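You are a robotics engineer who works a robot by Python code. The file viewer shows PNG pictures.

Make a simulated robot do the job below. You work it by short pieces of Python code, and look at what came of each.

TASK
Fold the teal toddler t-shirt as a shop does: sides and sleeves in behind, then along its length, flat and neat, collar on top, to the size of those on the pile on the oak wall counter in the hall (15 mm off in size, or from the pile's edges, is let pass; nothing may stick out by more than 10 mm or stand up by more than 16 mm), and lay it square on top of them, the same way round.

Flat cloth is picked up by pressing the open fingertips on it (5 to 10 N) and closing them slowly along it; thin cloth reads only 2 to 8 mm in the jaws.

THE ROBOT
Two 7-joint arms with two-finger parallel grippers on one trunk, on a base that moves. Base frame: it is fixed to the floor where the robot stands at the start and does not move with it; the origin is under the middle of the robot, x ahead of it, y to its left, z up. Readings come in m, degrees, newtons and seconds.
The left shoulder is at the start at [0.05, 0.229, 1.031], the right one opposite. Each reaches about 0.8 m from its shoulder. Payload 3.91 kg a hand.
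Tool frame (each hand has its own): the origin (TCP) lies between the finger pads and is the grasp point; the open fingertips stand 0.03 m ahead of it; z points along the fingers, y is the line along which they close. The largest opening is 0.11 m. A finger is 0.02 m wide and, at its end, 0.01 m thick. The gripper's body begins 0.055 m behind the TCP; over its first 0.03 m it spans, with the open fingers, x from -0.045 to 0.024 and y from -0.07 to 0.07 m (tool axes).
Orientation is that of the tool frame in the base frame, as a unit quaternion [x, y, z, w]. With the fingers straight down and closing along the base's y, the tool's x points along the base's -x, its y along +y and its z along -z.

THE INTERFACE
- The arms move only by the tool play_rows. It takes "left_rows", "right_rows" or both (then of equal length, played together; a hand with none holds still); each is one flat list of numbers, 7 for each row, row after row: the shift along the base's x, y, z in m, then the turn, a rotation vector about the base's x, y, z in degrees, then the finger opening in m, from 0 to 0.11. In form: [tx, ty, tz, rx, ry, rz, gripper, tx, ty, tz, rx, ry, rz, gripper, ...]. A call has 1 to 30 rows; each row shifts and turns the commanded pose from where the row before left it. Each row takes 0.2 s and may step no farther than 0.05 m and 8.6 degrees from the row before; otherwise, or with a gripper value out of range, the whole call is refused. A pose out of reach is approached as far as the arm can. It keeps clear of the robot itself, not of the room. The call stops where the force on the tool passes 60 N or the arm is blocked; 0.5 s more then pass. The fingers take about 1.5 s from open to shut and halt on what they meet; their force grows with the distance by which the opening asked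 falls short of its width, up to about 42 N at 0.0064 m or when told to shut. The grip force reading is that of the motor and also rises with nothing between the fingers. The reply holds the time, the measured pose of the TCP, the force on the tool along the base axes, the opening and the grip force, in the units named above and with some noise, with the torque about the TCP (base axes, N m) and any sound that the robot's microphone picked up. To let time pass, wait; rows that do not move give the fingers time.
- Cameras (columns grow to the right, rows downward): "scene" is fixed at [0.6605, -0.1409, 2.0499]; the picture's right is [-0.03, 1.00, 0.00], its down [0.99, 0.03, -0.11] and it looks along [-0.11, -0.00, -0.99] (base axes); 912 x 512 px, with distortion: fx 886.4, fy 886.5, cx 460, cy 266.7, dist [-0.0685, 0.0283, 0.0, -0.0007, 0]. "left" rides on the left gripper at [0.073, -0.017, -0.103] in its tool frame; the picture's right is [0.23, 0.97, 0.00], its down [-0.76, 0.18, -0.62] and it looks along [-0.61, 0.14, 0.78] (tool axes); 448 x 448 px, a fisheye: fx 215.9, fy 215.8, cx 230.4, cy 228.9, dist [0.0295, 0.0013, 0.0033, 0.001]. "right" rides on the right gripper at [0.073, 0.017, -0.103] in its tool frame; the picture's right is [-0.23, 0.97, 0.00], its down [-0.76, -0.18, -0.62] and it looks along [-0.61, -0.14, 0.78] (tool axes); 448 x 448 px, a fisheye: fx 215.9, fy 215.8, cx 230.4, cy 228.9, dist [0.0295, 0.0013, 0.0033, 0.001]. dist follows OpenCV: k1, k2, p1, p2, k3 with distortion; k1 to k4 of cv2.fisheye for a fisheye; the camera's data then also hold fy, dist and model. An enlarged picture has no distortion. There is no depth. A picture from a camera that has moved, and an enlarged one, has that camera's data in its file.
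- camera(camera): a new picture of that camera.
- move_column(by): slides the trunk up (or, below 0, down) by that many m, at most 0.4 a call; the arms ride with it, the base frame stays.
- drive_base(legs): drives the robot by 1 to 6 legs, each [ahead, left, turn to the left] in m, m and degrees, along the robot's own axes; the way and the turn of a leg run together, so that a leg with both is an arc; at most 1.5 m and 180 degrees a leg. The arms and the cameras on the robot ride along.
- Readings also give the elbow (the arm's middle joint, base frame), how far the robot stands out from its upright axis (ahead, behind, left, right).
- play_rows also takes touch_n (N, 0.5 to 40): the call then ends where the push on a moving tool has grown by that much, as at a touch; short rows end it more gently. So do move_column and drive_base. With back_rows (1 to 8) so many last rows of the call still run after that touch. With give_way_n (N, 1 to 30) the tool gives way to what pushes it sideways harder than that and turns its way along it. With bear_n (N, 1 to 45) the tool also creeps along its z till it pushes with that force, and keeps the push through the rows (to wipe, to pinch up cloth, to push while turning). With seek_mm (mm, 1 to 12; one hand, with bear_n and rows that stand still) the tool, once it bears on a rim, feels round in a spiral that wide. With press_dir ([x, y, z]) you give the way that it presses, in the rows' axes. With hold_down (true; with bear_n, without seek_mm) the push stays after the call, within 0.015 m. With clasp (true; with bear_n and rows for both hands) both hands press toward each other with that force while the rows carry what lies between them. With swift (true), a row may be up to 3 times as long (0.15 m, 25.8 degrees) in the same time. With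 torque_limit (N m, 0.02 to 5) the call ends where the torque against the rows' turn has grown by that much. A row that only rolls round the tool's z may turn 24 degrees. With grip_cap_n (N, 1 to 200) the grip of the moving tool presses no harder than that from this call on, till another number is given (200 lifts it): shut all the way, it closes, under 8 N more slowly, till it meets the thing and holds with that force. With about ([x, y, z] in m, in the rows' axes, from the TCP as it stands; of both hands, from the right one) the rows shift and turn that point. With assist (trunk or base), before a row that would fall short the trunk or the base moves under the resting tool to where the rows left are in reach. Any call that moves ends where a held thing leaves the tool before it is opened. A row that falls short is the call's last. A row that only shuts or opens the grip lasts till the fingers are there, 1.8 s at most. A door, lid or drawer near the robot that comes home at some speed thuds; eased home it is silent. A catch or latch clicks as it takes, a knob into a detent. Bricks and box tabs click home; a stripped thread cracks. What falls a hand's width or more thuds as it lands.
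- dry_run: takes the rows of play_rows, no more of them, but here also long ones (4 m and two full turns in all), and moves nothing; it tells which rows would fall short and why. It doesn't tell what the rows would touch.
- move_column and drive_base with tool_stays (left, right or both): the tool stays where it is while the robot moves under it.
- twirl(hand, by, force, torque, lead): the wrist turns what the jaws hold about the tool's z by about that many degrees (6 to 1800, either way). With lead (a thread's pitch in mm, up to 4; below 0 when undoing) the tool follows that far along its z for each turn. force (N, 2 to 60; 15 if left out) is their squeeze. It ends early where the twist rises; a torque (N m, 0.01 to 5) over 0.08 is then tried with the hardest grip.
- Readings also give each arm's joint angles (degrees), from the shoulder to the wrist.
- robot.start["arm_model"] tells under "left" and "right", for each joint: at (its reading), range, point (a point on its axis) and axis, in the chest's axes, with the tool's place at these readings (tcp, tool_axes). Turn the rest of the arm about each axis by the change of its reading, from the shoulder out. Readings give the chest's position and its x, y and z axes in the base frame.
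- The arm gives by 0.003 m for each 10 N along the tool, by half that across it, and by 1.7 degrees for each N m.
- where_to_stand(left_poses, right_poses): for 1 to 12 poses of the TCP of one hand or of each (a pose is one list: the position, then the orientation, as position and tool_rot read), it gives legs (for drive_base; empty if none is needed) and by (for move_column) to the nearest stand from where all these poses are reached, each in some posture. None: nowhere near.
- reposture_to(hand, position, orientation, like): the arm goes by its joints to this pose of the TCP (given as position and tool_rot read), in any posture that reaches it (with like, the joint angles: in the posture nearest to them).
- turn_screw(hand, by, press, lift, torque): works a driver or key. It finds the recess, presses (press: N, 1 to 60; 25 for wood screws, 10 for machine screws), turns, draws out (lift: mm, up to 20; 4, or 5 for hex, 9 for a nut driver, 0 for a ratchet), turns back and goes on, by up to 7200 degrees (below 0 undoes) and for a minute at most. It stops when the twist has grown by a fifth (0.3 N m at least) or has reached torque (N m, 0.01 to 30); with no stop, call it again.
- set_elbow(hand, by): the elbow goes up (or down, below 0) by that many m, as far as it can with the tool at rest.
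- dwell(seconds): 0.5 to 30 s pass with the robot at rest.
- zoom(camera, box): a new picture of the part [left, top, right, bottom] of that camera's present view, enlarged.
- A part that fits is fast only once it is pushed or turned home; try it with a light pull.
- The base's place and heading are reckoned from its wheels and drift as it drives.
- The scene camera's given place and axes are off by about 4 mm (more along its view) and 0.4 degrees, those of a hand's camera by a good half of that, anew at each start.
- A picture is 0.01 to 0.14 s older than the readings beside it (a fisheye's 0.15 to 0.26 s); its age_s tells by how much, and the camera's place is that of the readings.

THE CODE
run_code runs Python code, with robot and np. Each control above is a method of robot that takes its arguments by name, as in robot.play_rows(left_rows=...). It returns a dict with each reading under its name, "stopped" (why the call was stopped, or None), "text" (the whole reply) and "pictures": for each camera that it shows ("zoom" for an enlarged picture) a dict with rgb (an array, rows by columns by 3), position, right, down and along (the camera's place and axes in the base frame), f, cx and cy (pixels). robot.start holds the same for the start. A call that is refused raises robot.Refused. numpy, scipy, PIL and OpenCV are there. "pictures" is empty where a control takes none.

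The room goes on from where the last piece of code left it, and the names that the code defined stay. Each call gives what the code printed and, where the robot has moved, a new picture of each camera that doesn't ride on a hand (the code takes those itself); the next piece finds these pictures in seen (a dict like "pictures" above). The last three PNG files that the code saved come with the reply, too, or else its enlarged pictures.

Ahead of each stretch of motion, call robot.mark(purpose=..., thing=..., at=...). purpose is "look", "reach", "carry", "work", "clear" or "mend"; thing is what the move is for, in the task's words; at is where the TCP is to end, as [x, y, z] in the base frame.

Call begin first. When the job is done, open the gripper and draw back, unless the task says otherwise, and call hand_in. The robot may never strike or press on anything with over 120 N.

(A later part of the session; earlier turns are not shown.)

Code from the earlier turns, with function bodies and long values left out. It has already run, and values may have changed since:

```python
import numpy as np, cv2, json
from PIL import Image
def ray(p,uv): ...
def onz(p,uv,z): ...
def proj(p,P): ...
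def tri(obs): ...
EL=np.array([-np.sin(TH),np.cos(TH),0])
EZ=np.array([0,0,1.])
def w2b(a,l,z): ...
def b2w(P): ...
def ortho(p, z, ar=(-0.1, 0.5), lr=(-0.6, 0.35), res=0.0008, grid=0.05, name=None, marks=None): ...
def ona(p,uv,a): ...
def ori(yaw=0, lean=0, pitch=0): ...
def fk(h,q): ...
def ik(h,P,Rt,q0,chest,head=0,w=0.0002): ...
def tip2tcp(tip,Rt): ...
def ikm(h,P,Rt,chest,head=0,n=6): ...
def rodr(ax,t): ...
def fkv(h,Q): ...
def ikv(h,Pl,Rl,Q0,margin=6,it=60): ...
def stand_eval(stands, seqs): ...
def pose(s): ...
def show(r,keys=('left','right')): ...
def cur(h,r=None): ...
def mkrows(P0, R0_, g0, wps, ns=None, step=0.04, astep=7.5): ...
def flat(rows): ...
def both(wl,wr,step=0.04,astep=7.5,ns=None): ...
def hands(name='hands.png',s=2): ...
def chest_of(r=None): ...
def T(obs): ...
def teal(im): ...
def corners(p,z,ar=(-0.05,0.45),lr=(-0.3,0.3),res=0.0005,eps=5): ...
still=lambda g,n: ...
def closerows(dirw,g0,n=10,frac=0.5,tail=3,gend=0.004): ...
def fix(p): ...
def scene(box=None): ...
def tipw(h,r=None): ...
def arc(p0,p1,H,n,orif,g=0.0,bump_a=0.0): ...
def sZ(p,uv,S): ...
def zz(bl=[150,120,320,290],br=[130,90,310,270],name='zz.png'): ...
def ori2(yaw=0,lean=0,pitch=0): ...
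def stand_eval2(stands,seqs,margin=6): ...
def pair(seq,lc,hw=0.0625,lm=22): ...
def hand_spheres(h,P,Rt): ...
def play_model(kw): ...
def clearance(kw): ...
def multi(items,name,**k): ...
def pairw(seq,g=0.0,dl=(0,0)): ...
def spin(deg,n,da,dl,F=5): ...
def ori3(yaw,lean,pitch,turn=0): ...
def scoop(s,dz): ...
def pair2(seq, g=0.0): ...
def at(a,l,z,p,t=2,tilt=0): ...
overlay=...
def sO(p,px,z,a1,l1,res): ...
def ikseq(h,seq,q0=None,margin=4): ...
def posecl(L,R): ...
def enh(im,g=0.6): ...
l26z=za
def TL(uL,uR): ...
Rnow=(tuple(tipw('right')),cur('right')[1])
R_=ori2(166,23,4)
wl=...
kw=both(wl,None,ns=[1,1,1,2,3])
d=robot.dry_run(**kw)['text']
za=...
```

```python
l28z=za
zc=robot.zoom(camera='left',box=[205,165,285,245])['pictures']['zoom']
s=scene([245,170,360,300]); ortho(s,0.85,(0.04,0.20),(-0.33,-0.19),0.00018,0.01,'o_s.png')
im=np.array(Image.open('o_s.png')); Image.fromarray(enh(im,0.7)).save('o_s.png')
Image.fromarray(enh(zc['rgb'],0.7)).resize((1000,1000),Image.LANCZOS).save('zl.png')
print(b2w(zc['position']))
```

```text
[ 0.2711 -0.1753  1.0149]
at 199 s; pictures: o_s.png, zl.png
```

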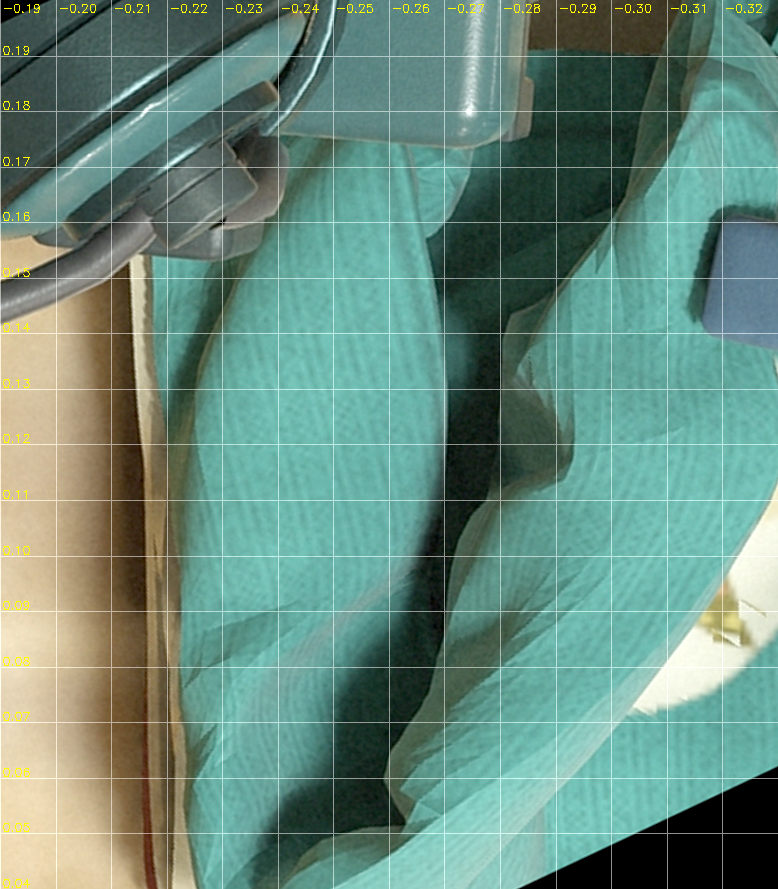

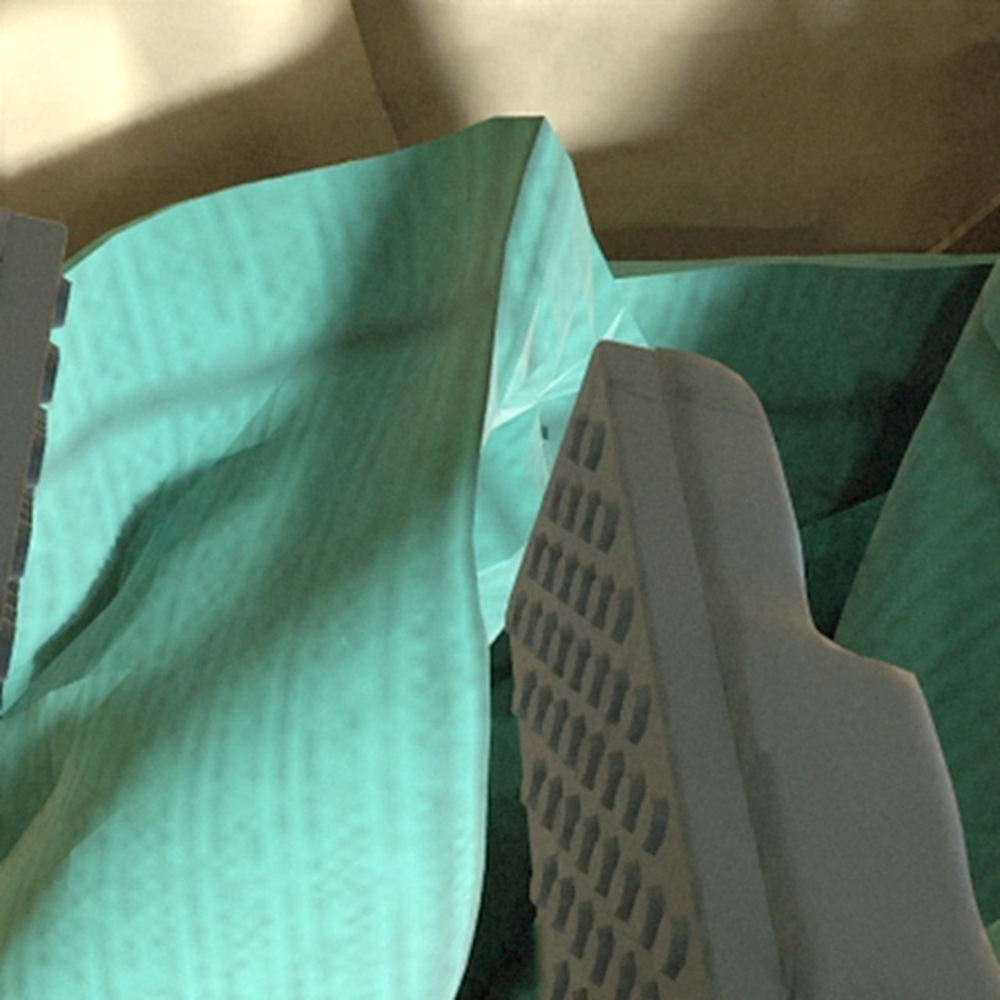

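```python
def sP(a,l,z=0.85): return (s,proj(s,w2b(a,l,z))[0])
# left camera offset from its fingertips (in the 110 px box) -> apply as small angular shift
def Lc(p,uv,S):
    u=np.array(sZ(p,uv,S)); k=p['f']/l26z['f']; return (p,u+np.array([8.5,-17.5])*k)
print('lump end',T([sP(0.157,-0.267),Lc(zc,(490,645),1000)]), T([sP(0.157,-0.267),(zc,sZ(zc,(490,645),1000))]))
print('pile tip R',T([sP(0.2275,-0.341,0.848),Lc(l28z,(822,118),896)]),T([sP(0.2275,-0.341,0.848),(l28z,sZ(l28z,(822,118),896))]))
print('teal tip R',T([sP(0.219,-0.340,0.848),Lc(l28z,(835,194),896)]))
# seam: intersect left rays with the seam curve in the scene picture
seam=np.array([(0.174,-0.262),(0.16,-0.2665),(0.15,-0.268),(0.14,-0.2697),(0.13,-0.2702),(0.12,-0.27),(0.11,-0.269),(0.10,-0.266)])
for uv in [(433,400),(430,500),(432,600),(422,700),(385,785)]:
    p_,u=Lc(l28z,uv,896); out=[]
    for z in np.arange(0.83,0.90,0.001):
        X=onz(p_,u,z)[0]; q=b2w(onz(s,proj(s,X)[0],0.85)[0]); out.append((abs(q[1]-np.interp(q[0],seam[::-1,0],seam[::-1,1])),z,np.round(b2w(X),3)))
    print(uv,min(out,key=lambda o:o[0])[2])
for z in (0.845,0.855,0.865): print('corner',b2w(onz(*Lc(zc,(545,118),1000),z)[0]))
```

```text
lump end (array([ 0.1591, -0.2681,  0.8598]), [array([-11.5,   0.4]), array([-19.7,   7.9])]) (array([ 0.1583, -0.2652,  0.8649]), [array([-6.2,  0. ]), array([-10.9,   4. ])])
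pile tip R (array([ 0.2263, -0.3419,  0.843 ]), [array([ 3.5, -2.7]), array([ 3.3, -3.9])]) (array([ 0.2244, -0.34  ,  0.8455]), [array([ 8.8, -6.2]), array([ 8.2, -9.1])])
teal tip R (array([ 0.2178, -0.3368,  0.8567]), [array([ 2.7, -1.9]), array([ 2.6, -2.8])])
(433, 400) [ 0.197 -0.255  0.88 ]
(430, 500) [ 0.186 -0.253  0.888]
(432, 600) [ 0.176 -0.251  0.897]
(422, 700) [ 0.148 -0.259  0.887]
(385, 785) [ 0.118 -0.263  0.875]
corner [ 0.1992 -0.2761  0.845 ]
corner [ 0.2034 -0.2702  0.855 ]
corner [ 0.2077 -0.2643  0.865 ]
at 199 s; pictures: none, as the robot has not moved
```

```python
l29z=zc
P,Rt=cur('left')
robot.mark(purpose='mend',thing='teal t-shirt: corner of the left hem flap, to pull out the bunched inner layer',at=list(tip2tcp(w2b(0.198,-0.262,0.862),Rt)))
kw=both([((0.200,-0.259,0.892),Rt,0.03)],None,ns=[3]); print(robot.dry_run(**kw)['text'],posecl(((0.2,-0.259,0.892),Rt),Rnow))
state=robot.play_rows(**kw); show(state)
l30z=robot.zoom(camera='left',box=[185,160,275,250])['pictures']['zoom']
Image.fromarray(enh(l30z['rgb'],0.7)).resize((1000,1000),Image.LANCZOS).save('zl.png')
```

```text
every row is in reach (0.045, 0.944, 0.918)
t 200.3 stopped None base [0.1744, -0.0124, -23.7] chest [0.1748, -0.0117, 1.181]
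  left tip [ 0.1993 -0.2591  0.8916] F [-0.5, 0.1, 0.0] gap 0.0298 gf 0.1 q [69.8, -20.3, -66.0, 38.9, -114.1, 74.7, 47.3] rv [ -3.9  33.1 171.4]
  right tip [ 0.1498 -0.3079  0.9111] F [0.0, 0.7, 0.4] gap 0.0038 gf 8.1 q [55.6, 71.7, -69.6, 96.1, -56.2, 54.8, -164.1] rv [ 47.2  -7.1 -10.8]
at 200 s; pictures: scene, zl.png
```

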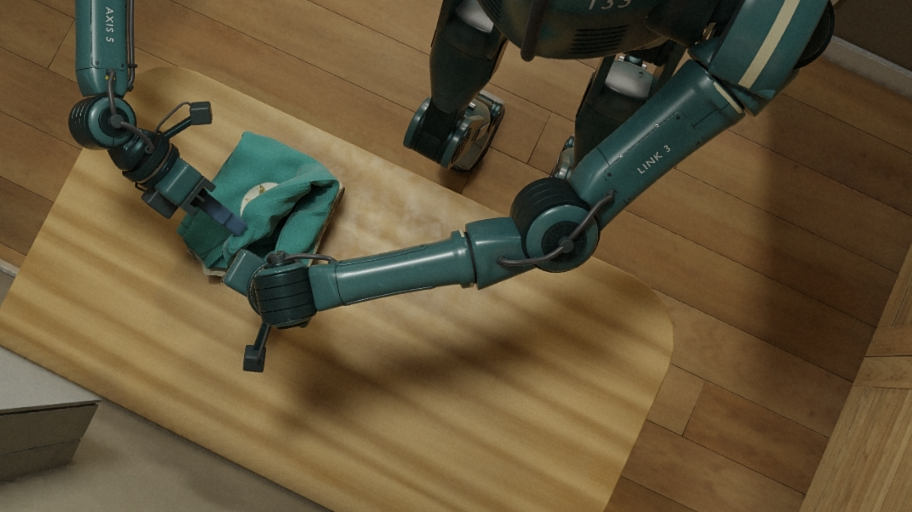

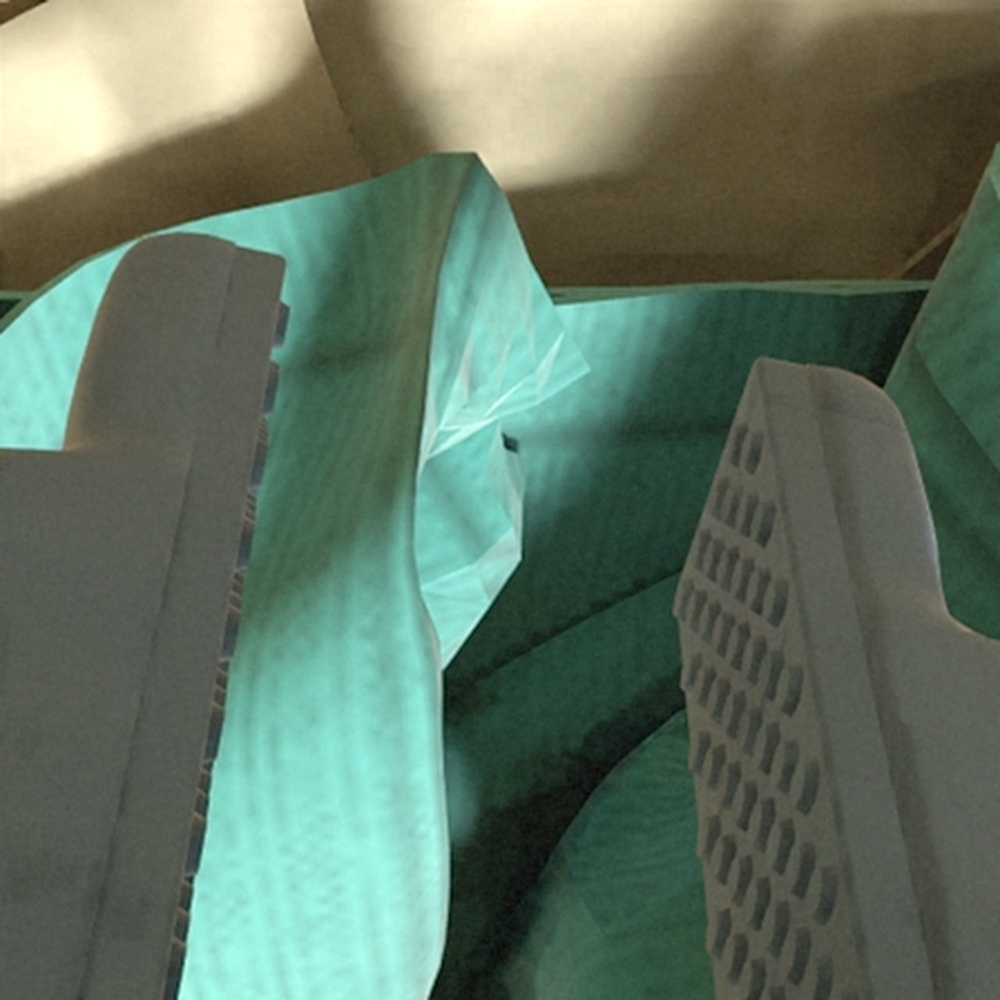

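```python
for k,(a_,b_) in {'corner':((545,118),(475,153)),'corner2':((492,119),(430,154)),'spot':((546,433),(512,441)),'lump end':((490,645),(442,672)),'lump apex':((484,440),(423,468)),'facet':((625,310),(562,331)),'pile junction':((352,0),(302,0))}.items():
    print(k,T([Lc(l29z,a_,1000),Lc(l30z,b_,1000)]))
```

```text
corner (array([ 0.1974, -0.2794,  0.8393]), [array([ 0.2, -3.6]), array([-0.1,  3.3])])
corner2 (array([ 0.1954, -0.2773,  0.8345]), [array([ 0.2, -3.5]), array([-0.1,  3.3])])
spot (array([ 0.1612, -0.2937,  0.8265]), [array([ 0.1, -4.2]), array([0. , 3.9])])
lump end (array([ 0.1549, -0.2763,  0.8533]), [array([0.7, 3.5]), array([-0.6, -3.3])])
lump apex (array([ 0.1736, -0.2736,  0.8496]), [array([0. , 0.1]), array([-0. , -0.1])])
facet (array([ 0.1814, -0.2893,  0.8418]), [array([ 0.1, -3.6]), array([-0. ,  3.4])])
pile junction (array([ 0.2055, -0.2657,  0.8299]), [array([  3.1, -13.8]), array([-2.4, 13. ])])
at 200 s; pictures: none, as the robot has not moved
```

```python
LPo=ori2(173,23,5); tipL=(0.190,-0.2730,0.8495)
kw=both([((0.194,-0.272,0.866),ori2(174,23,4),0.026),(tipL,LPo,0.026)],None,ns=[3,4]); d=robot.dry_run(**kw)['text']; print(d,posecl((tipL,LPo),Rnow))
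if d.startswith('every'):
    state=robot.play_rows(**kw); show(state)
    z_=robot.zoom(camera='left',box=[185,150,275,240])['pictures']['zoom']
    Image.fromarray(enh(z_['rgb'],0.7)).resize((1000,1000),Image.LANCZOS).save('zl.png')
```

```text
every row is in reach (0.019, 0.9, 0.918)
t 201.9 stopped None base [0.1744, -0.0124, -23.7] chest [0.1745, -0.0111, 1.1813]
  left tip [ 0.1913 -0.273   0.853 ] F [-0.4, 1.5, 4.6] gap 0.0256 gf 0.1 q [65.3, -20.6, -70.0, 40.3, -117.9, 67.6, 47.2] rv [-10.   33.7 168.8]
  right tip [ 0.1495 -0.3076  0.9115] F [0.0, 0.8, 0.2] gap 0.0038 gf 7.2 q [55.6, 71.7, -69.6, 96.1, -56.2, 54.8, -164.1] rv [ 47.2  -7.1 -10.8]
at 202 s; pictures: scene, zl.png
```

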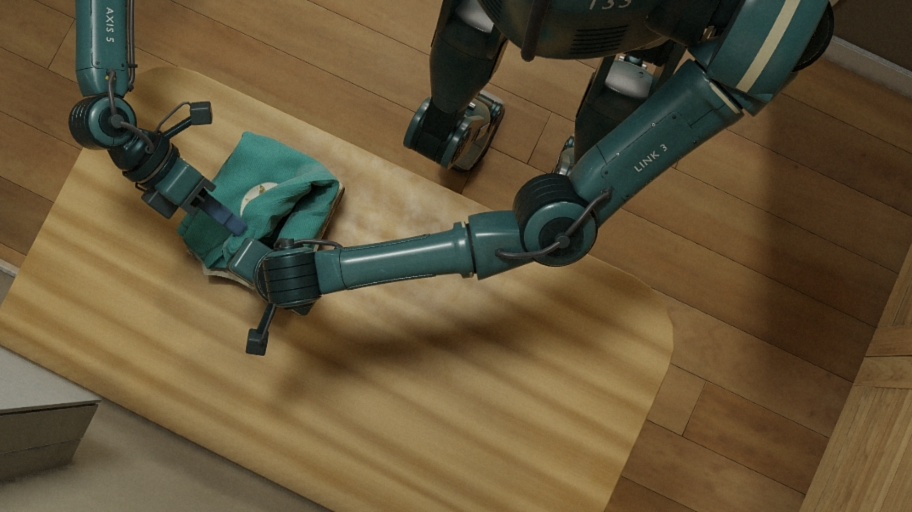

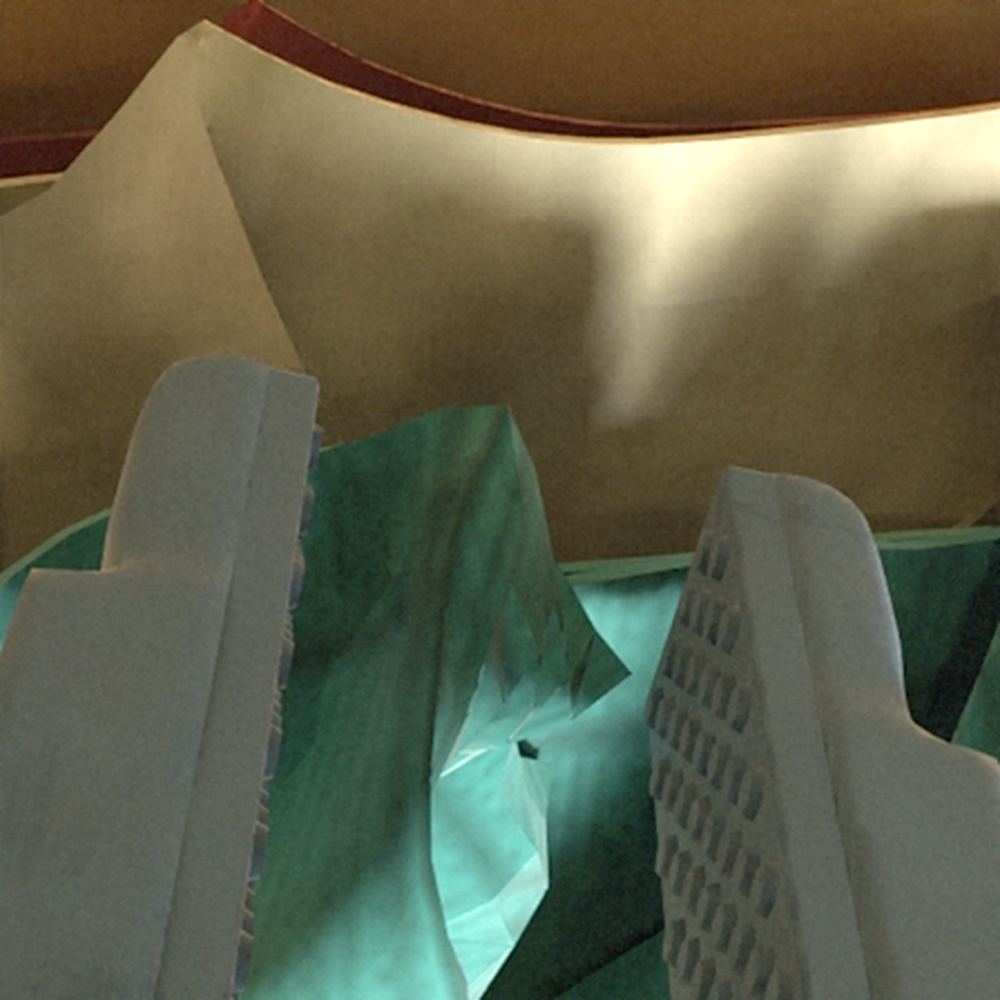

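```python
d3=np.cos(np.radians(23))*EL-np.sin(np.radians(23))*EZ
rows=[]; g=0.026
for i,g1 in enumerate([0.020,0.014,0.0]):
    s_=0.42*(g-max(g1,0.004)); g=g1
    v=d3*s_+(np.array([0,0,0.001]) if i==0 else 0); rows.append(list(v)+[0,0,0,g1])
rows+=[[0,0,0,0,0,0,0]]*3
state=robot.play_rows(left_rows=flat(rows)); show(state)
if state['left_finger_gap']>0.0008:
    wl=[((0.190,-0.259,0.866),ori2(176,23,4),0.0),((0.186,-0.235,0.888),ori2(186,24,2),0.0)]
    kw=both(wl,None,ns=[2,3]); state=robot.play_rows(**kw); show(state)
za,zb=zz([165,135,305,275],[215,120,335,240])
```

```text
t 203.2 stopped None base [0.1744, -0.0124, -23.7] chest [0.1747, -0.0114, 1.1812]
  left tip [ 0.1908 -0.2656  0.849 ] F [-0.7, -1.1, 3.3] gap 0.0029 gf 42.2 q [64.3, -18.2, -70.3, 43.7, -118.1, 67.7, 48.0] rv [-10.1  34.2 168.5]
  right tip [ 0.1497 -0.3079  0.9112] F [-0.1, 0.7, 0.3] gap 0.0038 gf 7.4 q [55.6, 71.7, -69.6, 96.1, -56.2, 54.8, -164.1] rv [ 47.2  -7.1 -10.8]
t 204.8 stopped None base [0.1744, -0.0124, -23.7] chest [0.1749, -0.0116, 1.1812]
  left tip [ 0.1855 -0.2338  0.8866] F [-1.0, 0.0, -0.5] gap 0.0029 gf 41.9 q [65.3, -11.4, -66.2, 54.7, -115.1, 76.1, 63.5] rv [   0.3  -35.9 -170.6]
  right tip [ 0.1498 -0.3079  0.9111] F [0.0, 0.8, 0.3] gap 0.0038 gf 7.2 q [55.6, 71.7, -69.6, 96.1, -56.2, 54.8, -164.1] rv [ 47.2  -7.1 -10.8]
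at 205 s; pictures: scene, zz.png
```

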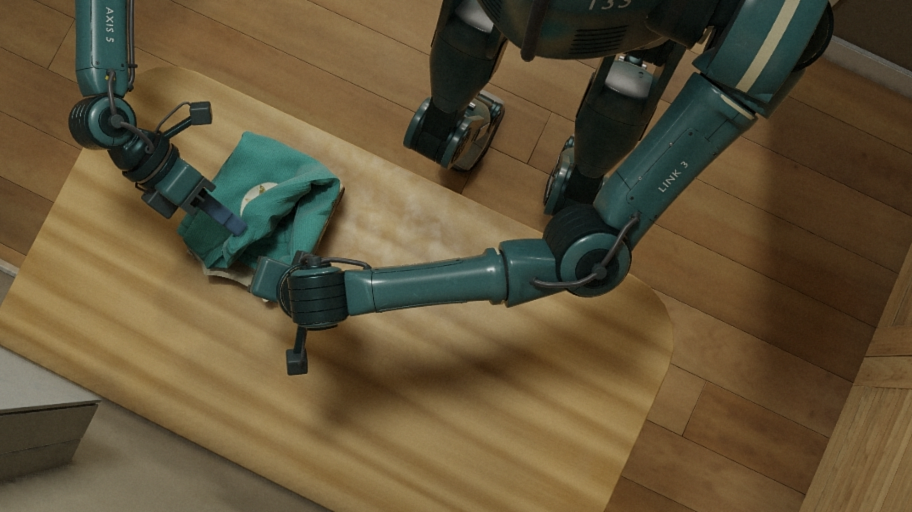

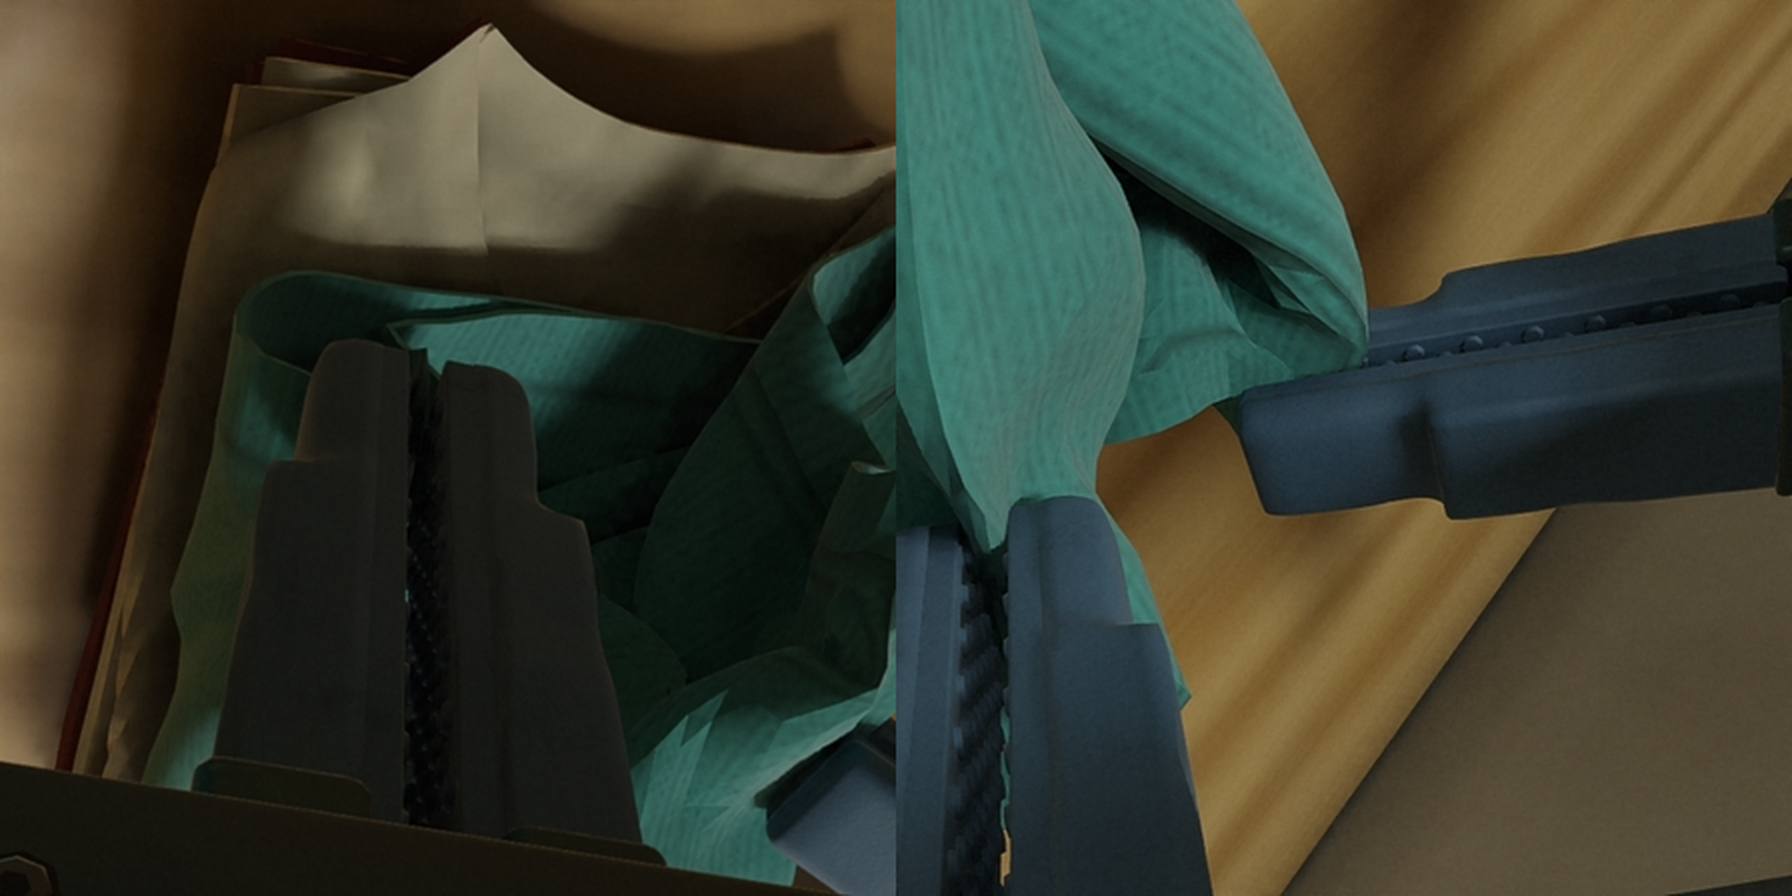

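```python
z0=robot.zoom(camera='right',box=[235,130,305,200])['pictures']['zoom']
wl=[((0.182,-0.219,0.899),ori2(192,26,0),0.0)]
kw=both(wl,None,ns=[3]); state=robot.play_rows(**kw); show(state)
z1=robot.zoom(camera='right',box=[245,120,325,200])['pictures']['zoom']
Image.fromarray(np.hstack([enh(z0['rgb'],0.7),enh(z1['rgb'],0.7)])).resize((1792,896),Image.LANCZOS).save('zr.png')
za=robot.zoom(camera='left',box=[165,135,305,275])['pictures']['zoom']; Image.fromarray(enh(za['rgb'],0.7)).resize((896,896),Image.LANCZOS).save('zl.png')
s=scene([190,135,370,315]); overlay(s,0.848,'ov.png');
```

```text
t 206.1 stopped None base [0.1744, -0.0124, -23.7] chest [0.1749, -0.0116, 1.1812]
  left tip [ 0.1831 -0.219   0.8988] F [-0.7, 0.2, -0.2] gap 0.0029 gf 41.6 q [64.2, -7.5, -63.9, 60.3, -113.8, 77.8, 70.1] rv [  -3.7  -37.8 -164. ]
  right tip [ 0.1499 -0.3079  0.9111] F [0.0, 0.7, 0.3] gap 0.0038 gf 7.4 q [55.6, 71.7, -69.6, 96.1, -56.2, 54.8, -164.1] rv [ 47.2  -7.1 -10.8]
at 206 s; pictures: scene, zr.png, zl.png, ov.png
```

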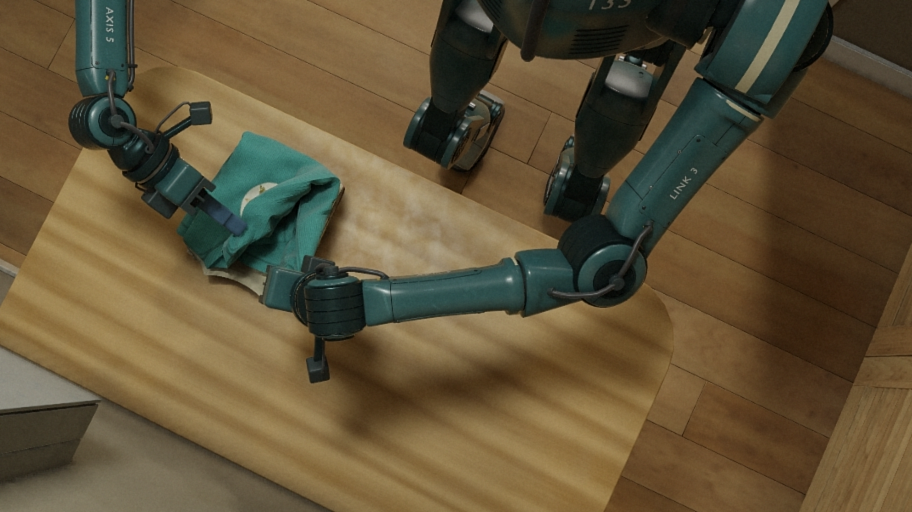

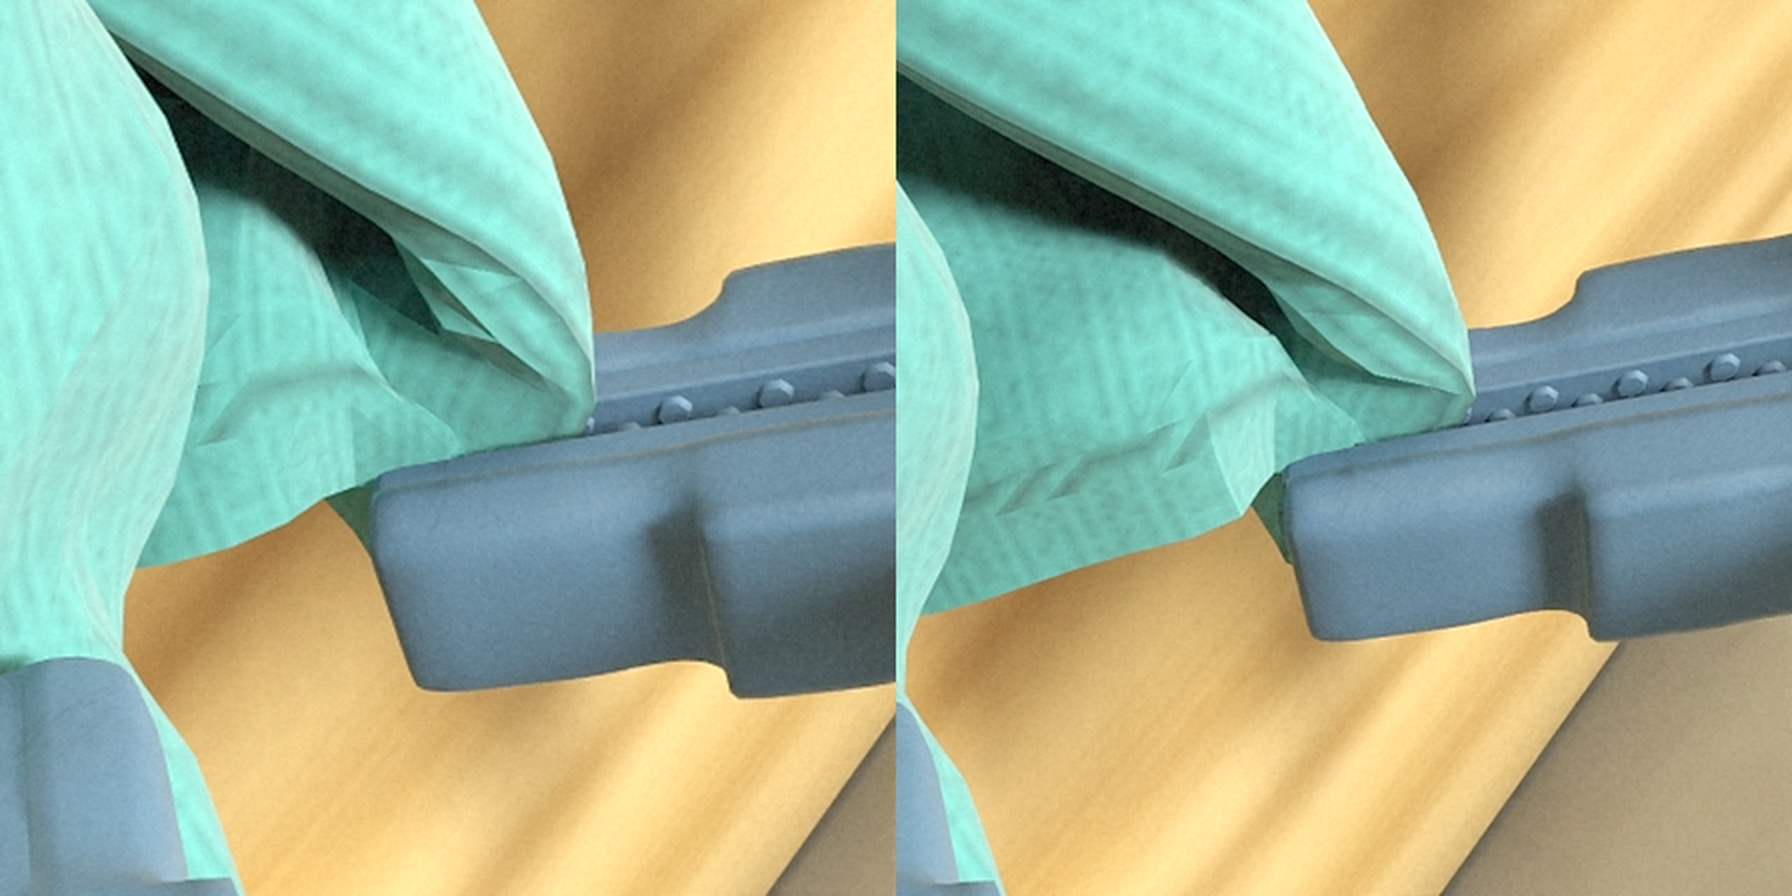

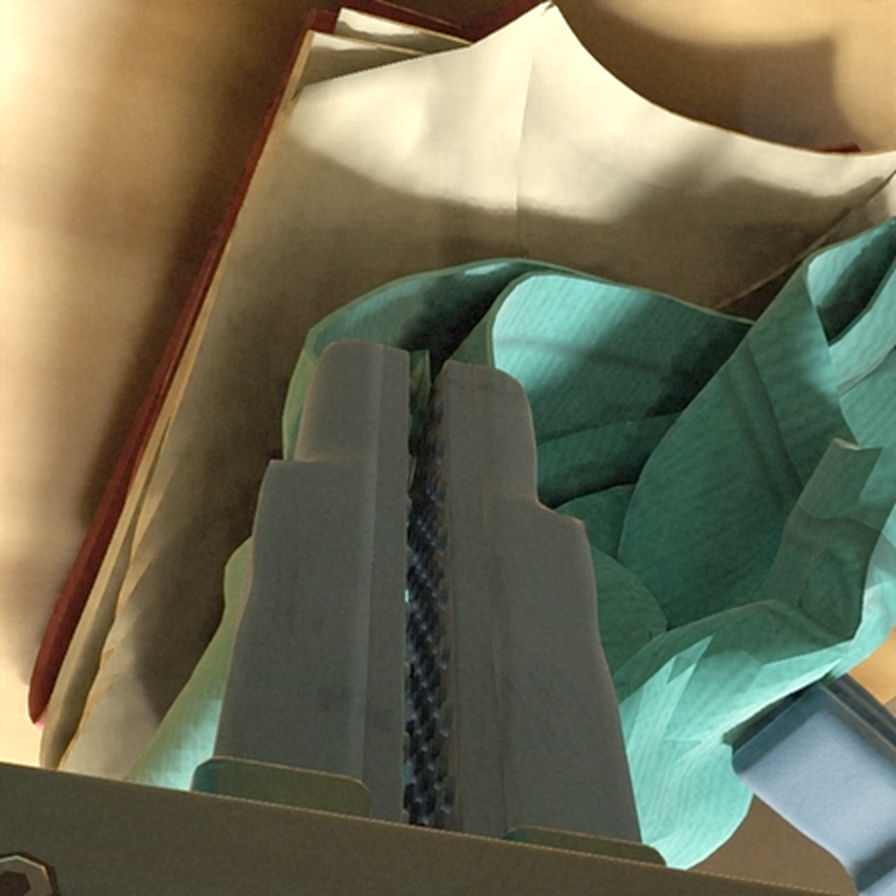

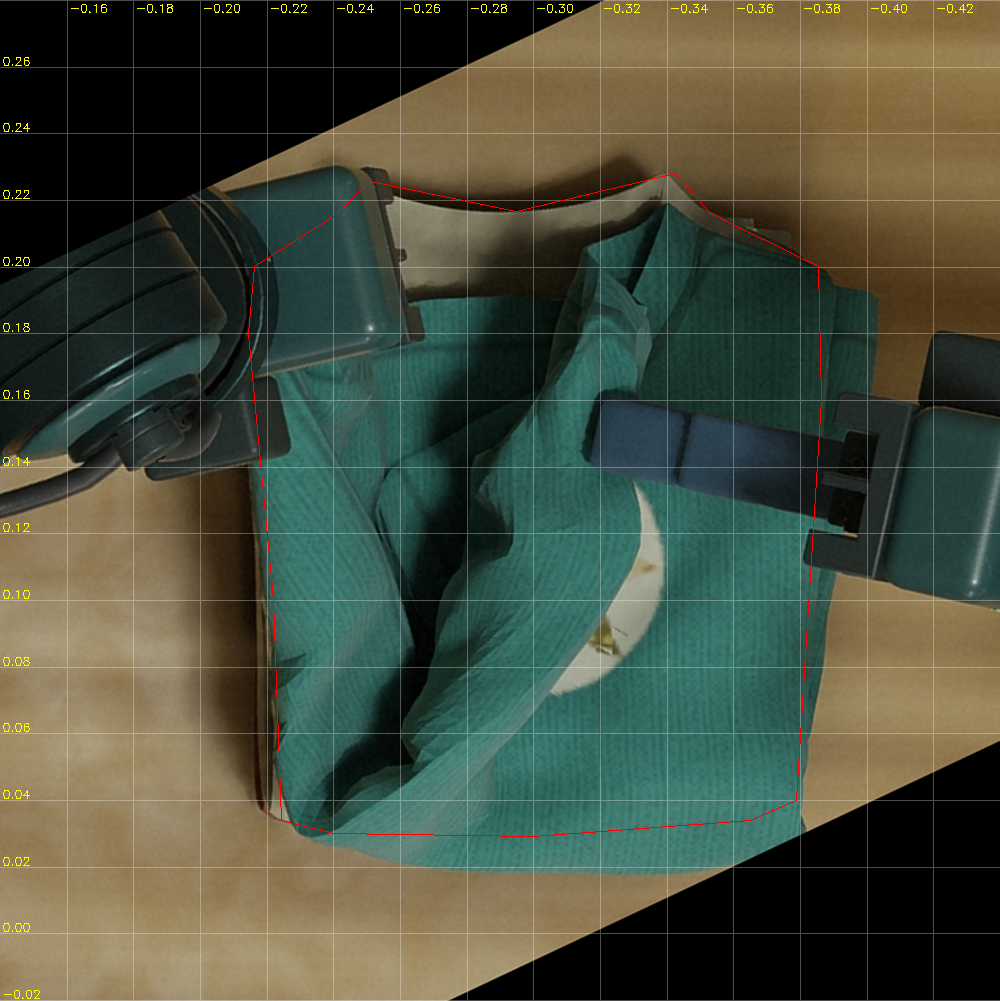

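```python
wl=[((0.188,-0.238,0.892),ori2(185,25,2),0.0),((0.193,-0.259,0.879),ori2(178,25,4),0.0),((0.196,-0.272,0.866),ori2(174,24,6),0.0),((0.197,-0.278,0.856),ori2(172,24,7),0.0)]
kw=both(wl,None,ns=[2,2,2,2]); d=robot.dry_run(**kw)['text']; print(d,[posecl(w[:2],Rnow)[0] for w in wl])
if d.startswith('every'):
    robot.mark(purpose='mend',thing='teal t-shirt: fold the left hem flap back in',at=list(tip2tcp(w2b(*wl[-1][0]),wl[-1][1])))
    state=robot.play_rows(**kw); show(state)
    za=robot.zoom(camera='left',box=[140,145,300,305])['pictures']['zoom']; Image.fromarray(enh(za['rgb'],0.7)).resize((896,896),Image.LANCZOS).save('zl.png')
    s=scene([190,135,370,315]); overlay(s,0.848,'ov.png');
```

```text
every row is in reach [0.067, 0.048, 0.032, 0.021]
t 208.2 stopped None base [0.1744, -0.0124, -23.7] chest [0.1749, -0.0115, 1.1812]
  left tip [ 0.1963 -0.2788  0.8566] F [-0.8, 0.4, -0.5] gap 0.0029 gf 42.3 q [65.7, -20.4, -70.7, 40.7, -117.5, 65.5, 46.1] rv [-12.8  35.2 166.8]
  right tip [ 0.1499 -0.3079  0.9111] F [-0.2, 0.8, 0.2] gap 0.0038 gf 7.8 q [55.6, 71.7, -69.6, 96.1, -56.2, 54.8, -164.1] rv [ 47.2  -7.1 -10.8]
at 209 s; pictures: scene, zl.png, ov.png
```

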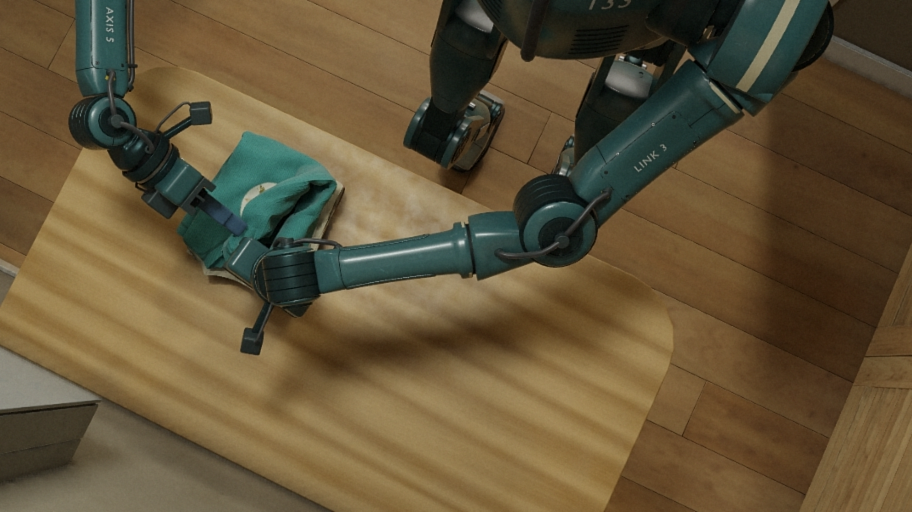

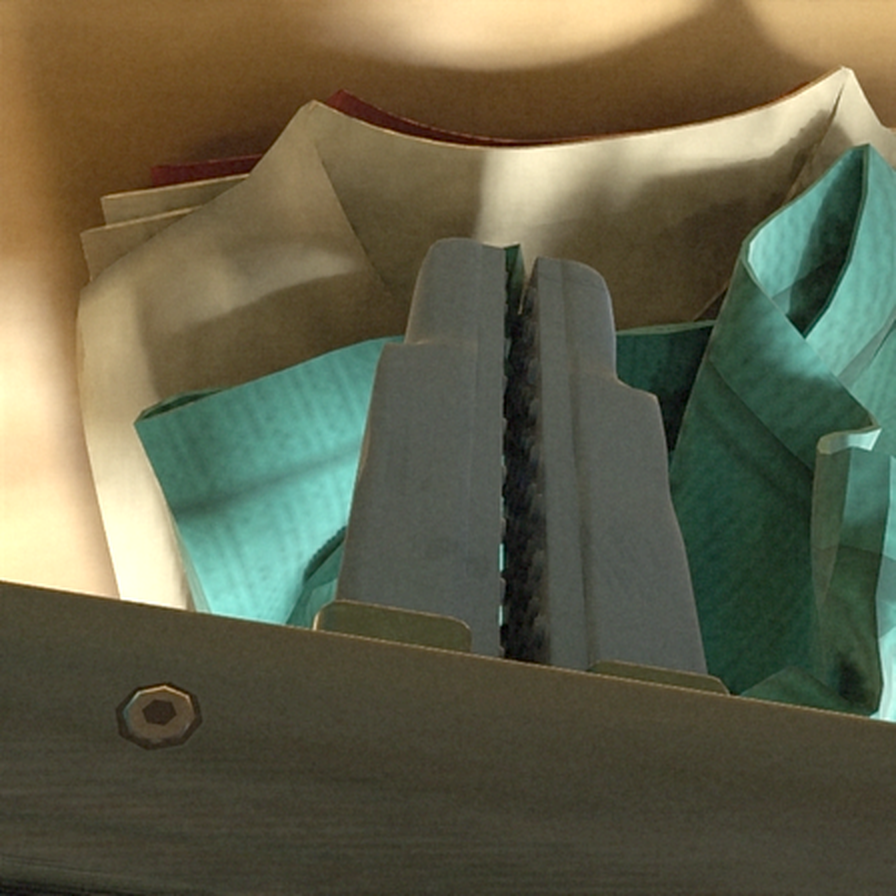

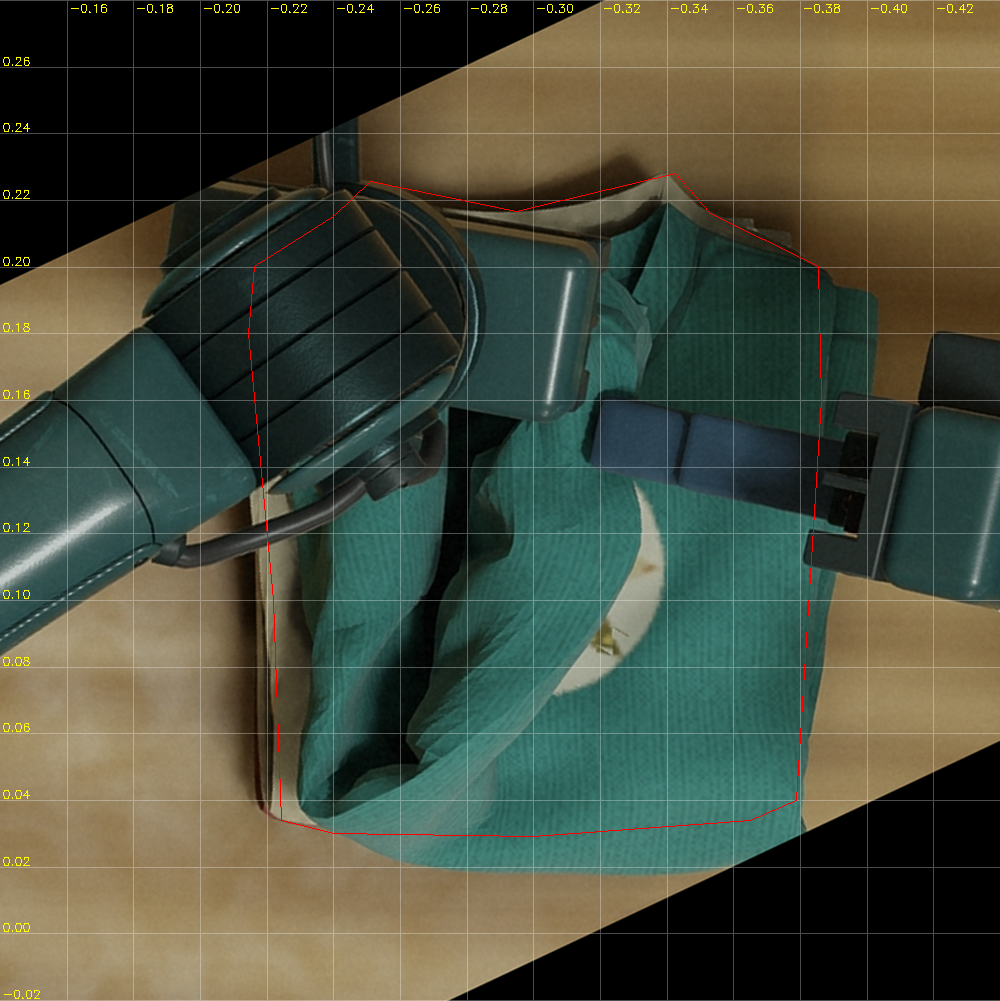

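```python
wl=[((0.196,-0.279,0.858),ori2(172,25,7),0.016),((0.196,-0.279,0.858),ori2(172,25,7),0.016),((0.198,-0.272,0.880),ori2(173,25,5),0.024),((0.205,-0.20,0.90),ori2(178,24,2),0.05)]
kw=both(wl,None,ns=[1,1,2,4]); d=robot.dry_run(**kw)['text']; print(d,[posecl(w[:2],Rnow)[0] for w in wl])
if d.startswith('every'):
    robot.mark(purpose='clear',thing='teal t-shirt: left hem flap',at=list(tip2tcp(w2b(*wl[-1][0]),wl[-1][1])))
    state=robot.play_rows(**kw); show(state)
    l31z=robot.zoom(camera='left',box=[210,165,330,285])['pictures']['zoom']; Image.fromarray(enh(l31z['rgb'],0.7)).resize((896,896),Image.LANCZOS).save('zl.png')
    s=scene([190,135,370,315]); overlay(s,0.848,'ov.png');
```

```text
every row is in reach [0.022, 0.022, 0.036, 0.104]
t 212.1 stopped None base [0.1744, -0.0124, -23.7] chest [0.1747, -0.0116, 1.181]
  left tip [ 0.205  -0.1992  0.9004] F [-0.5, 0.1, 0.0] gap 0.0496 gf 0.0 q [66.3, -6.4, -64.5, 57.9, -113.3, 78.1, 53.0] rv [ -3.7  36.7 173.4]
  right tip [ 0.1497 -0.3079  0.9111] F [-0.1, 0.7, 0.3] gap 0.0038 gf 7.7 q [55.6, 71.7, -69.6, 96.1, -56.2, 54.8, -164.0] rv [ 47.3  -7.1 -10.8]
at 212 s; pictures: scene, zl.png, ov.png
```

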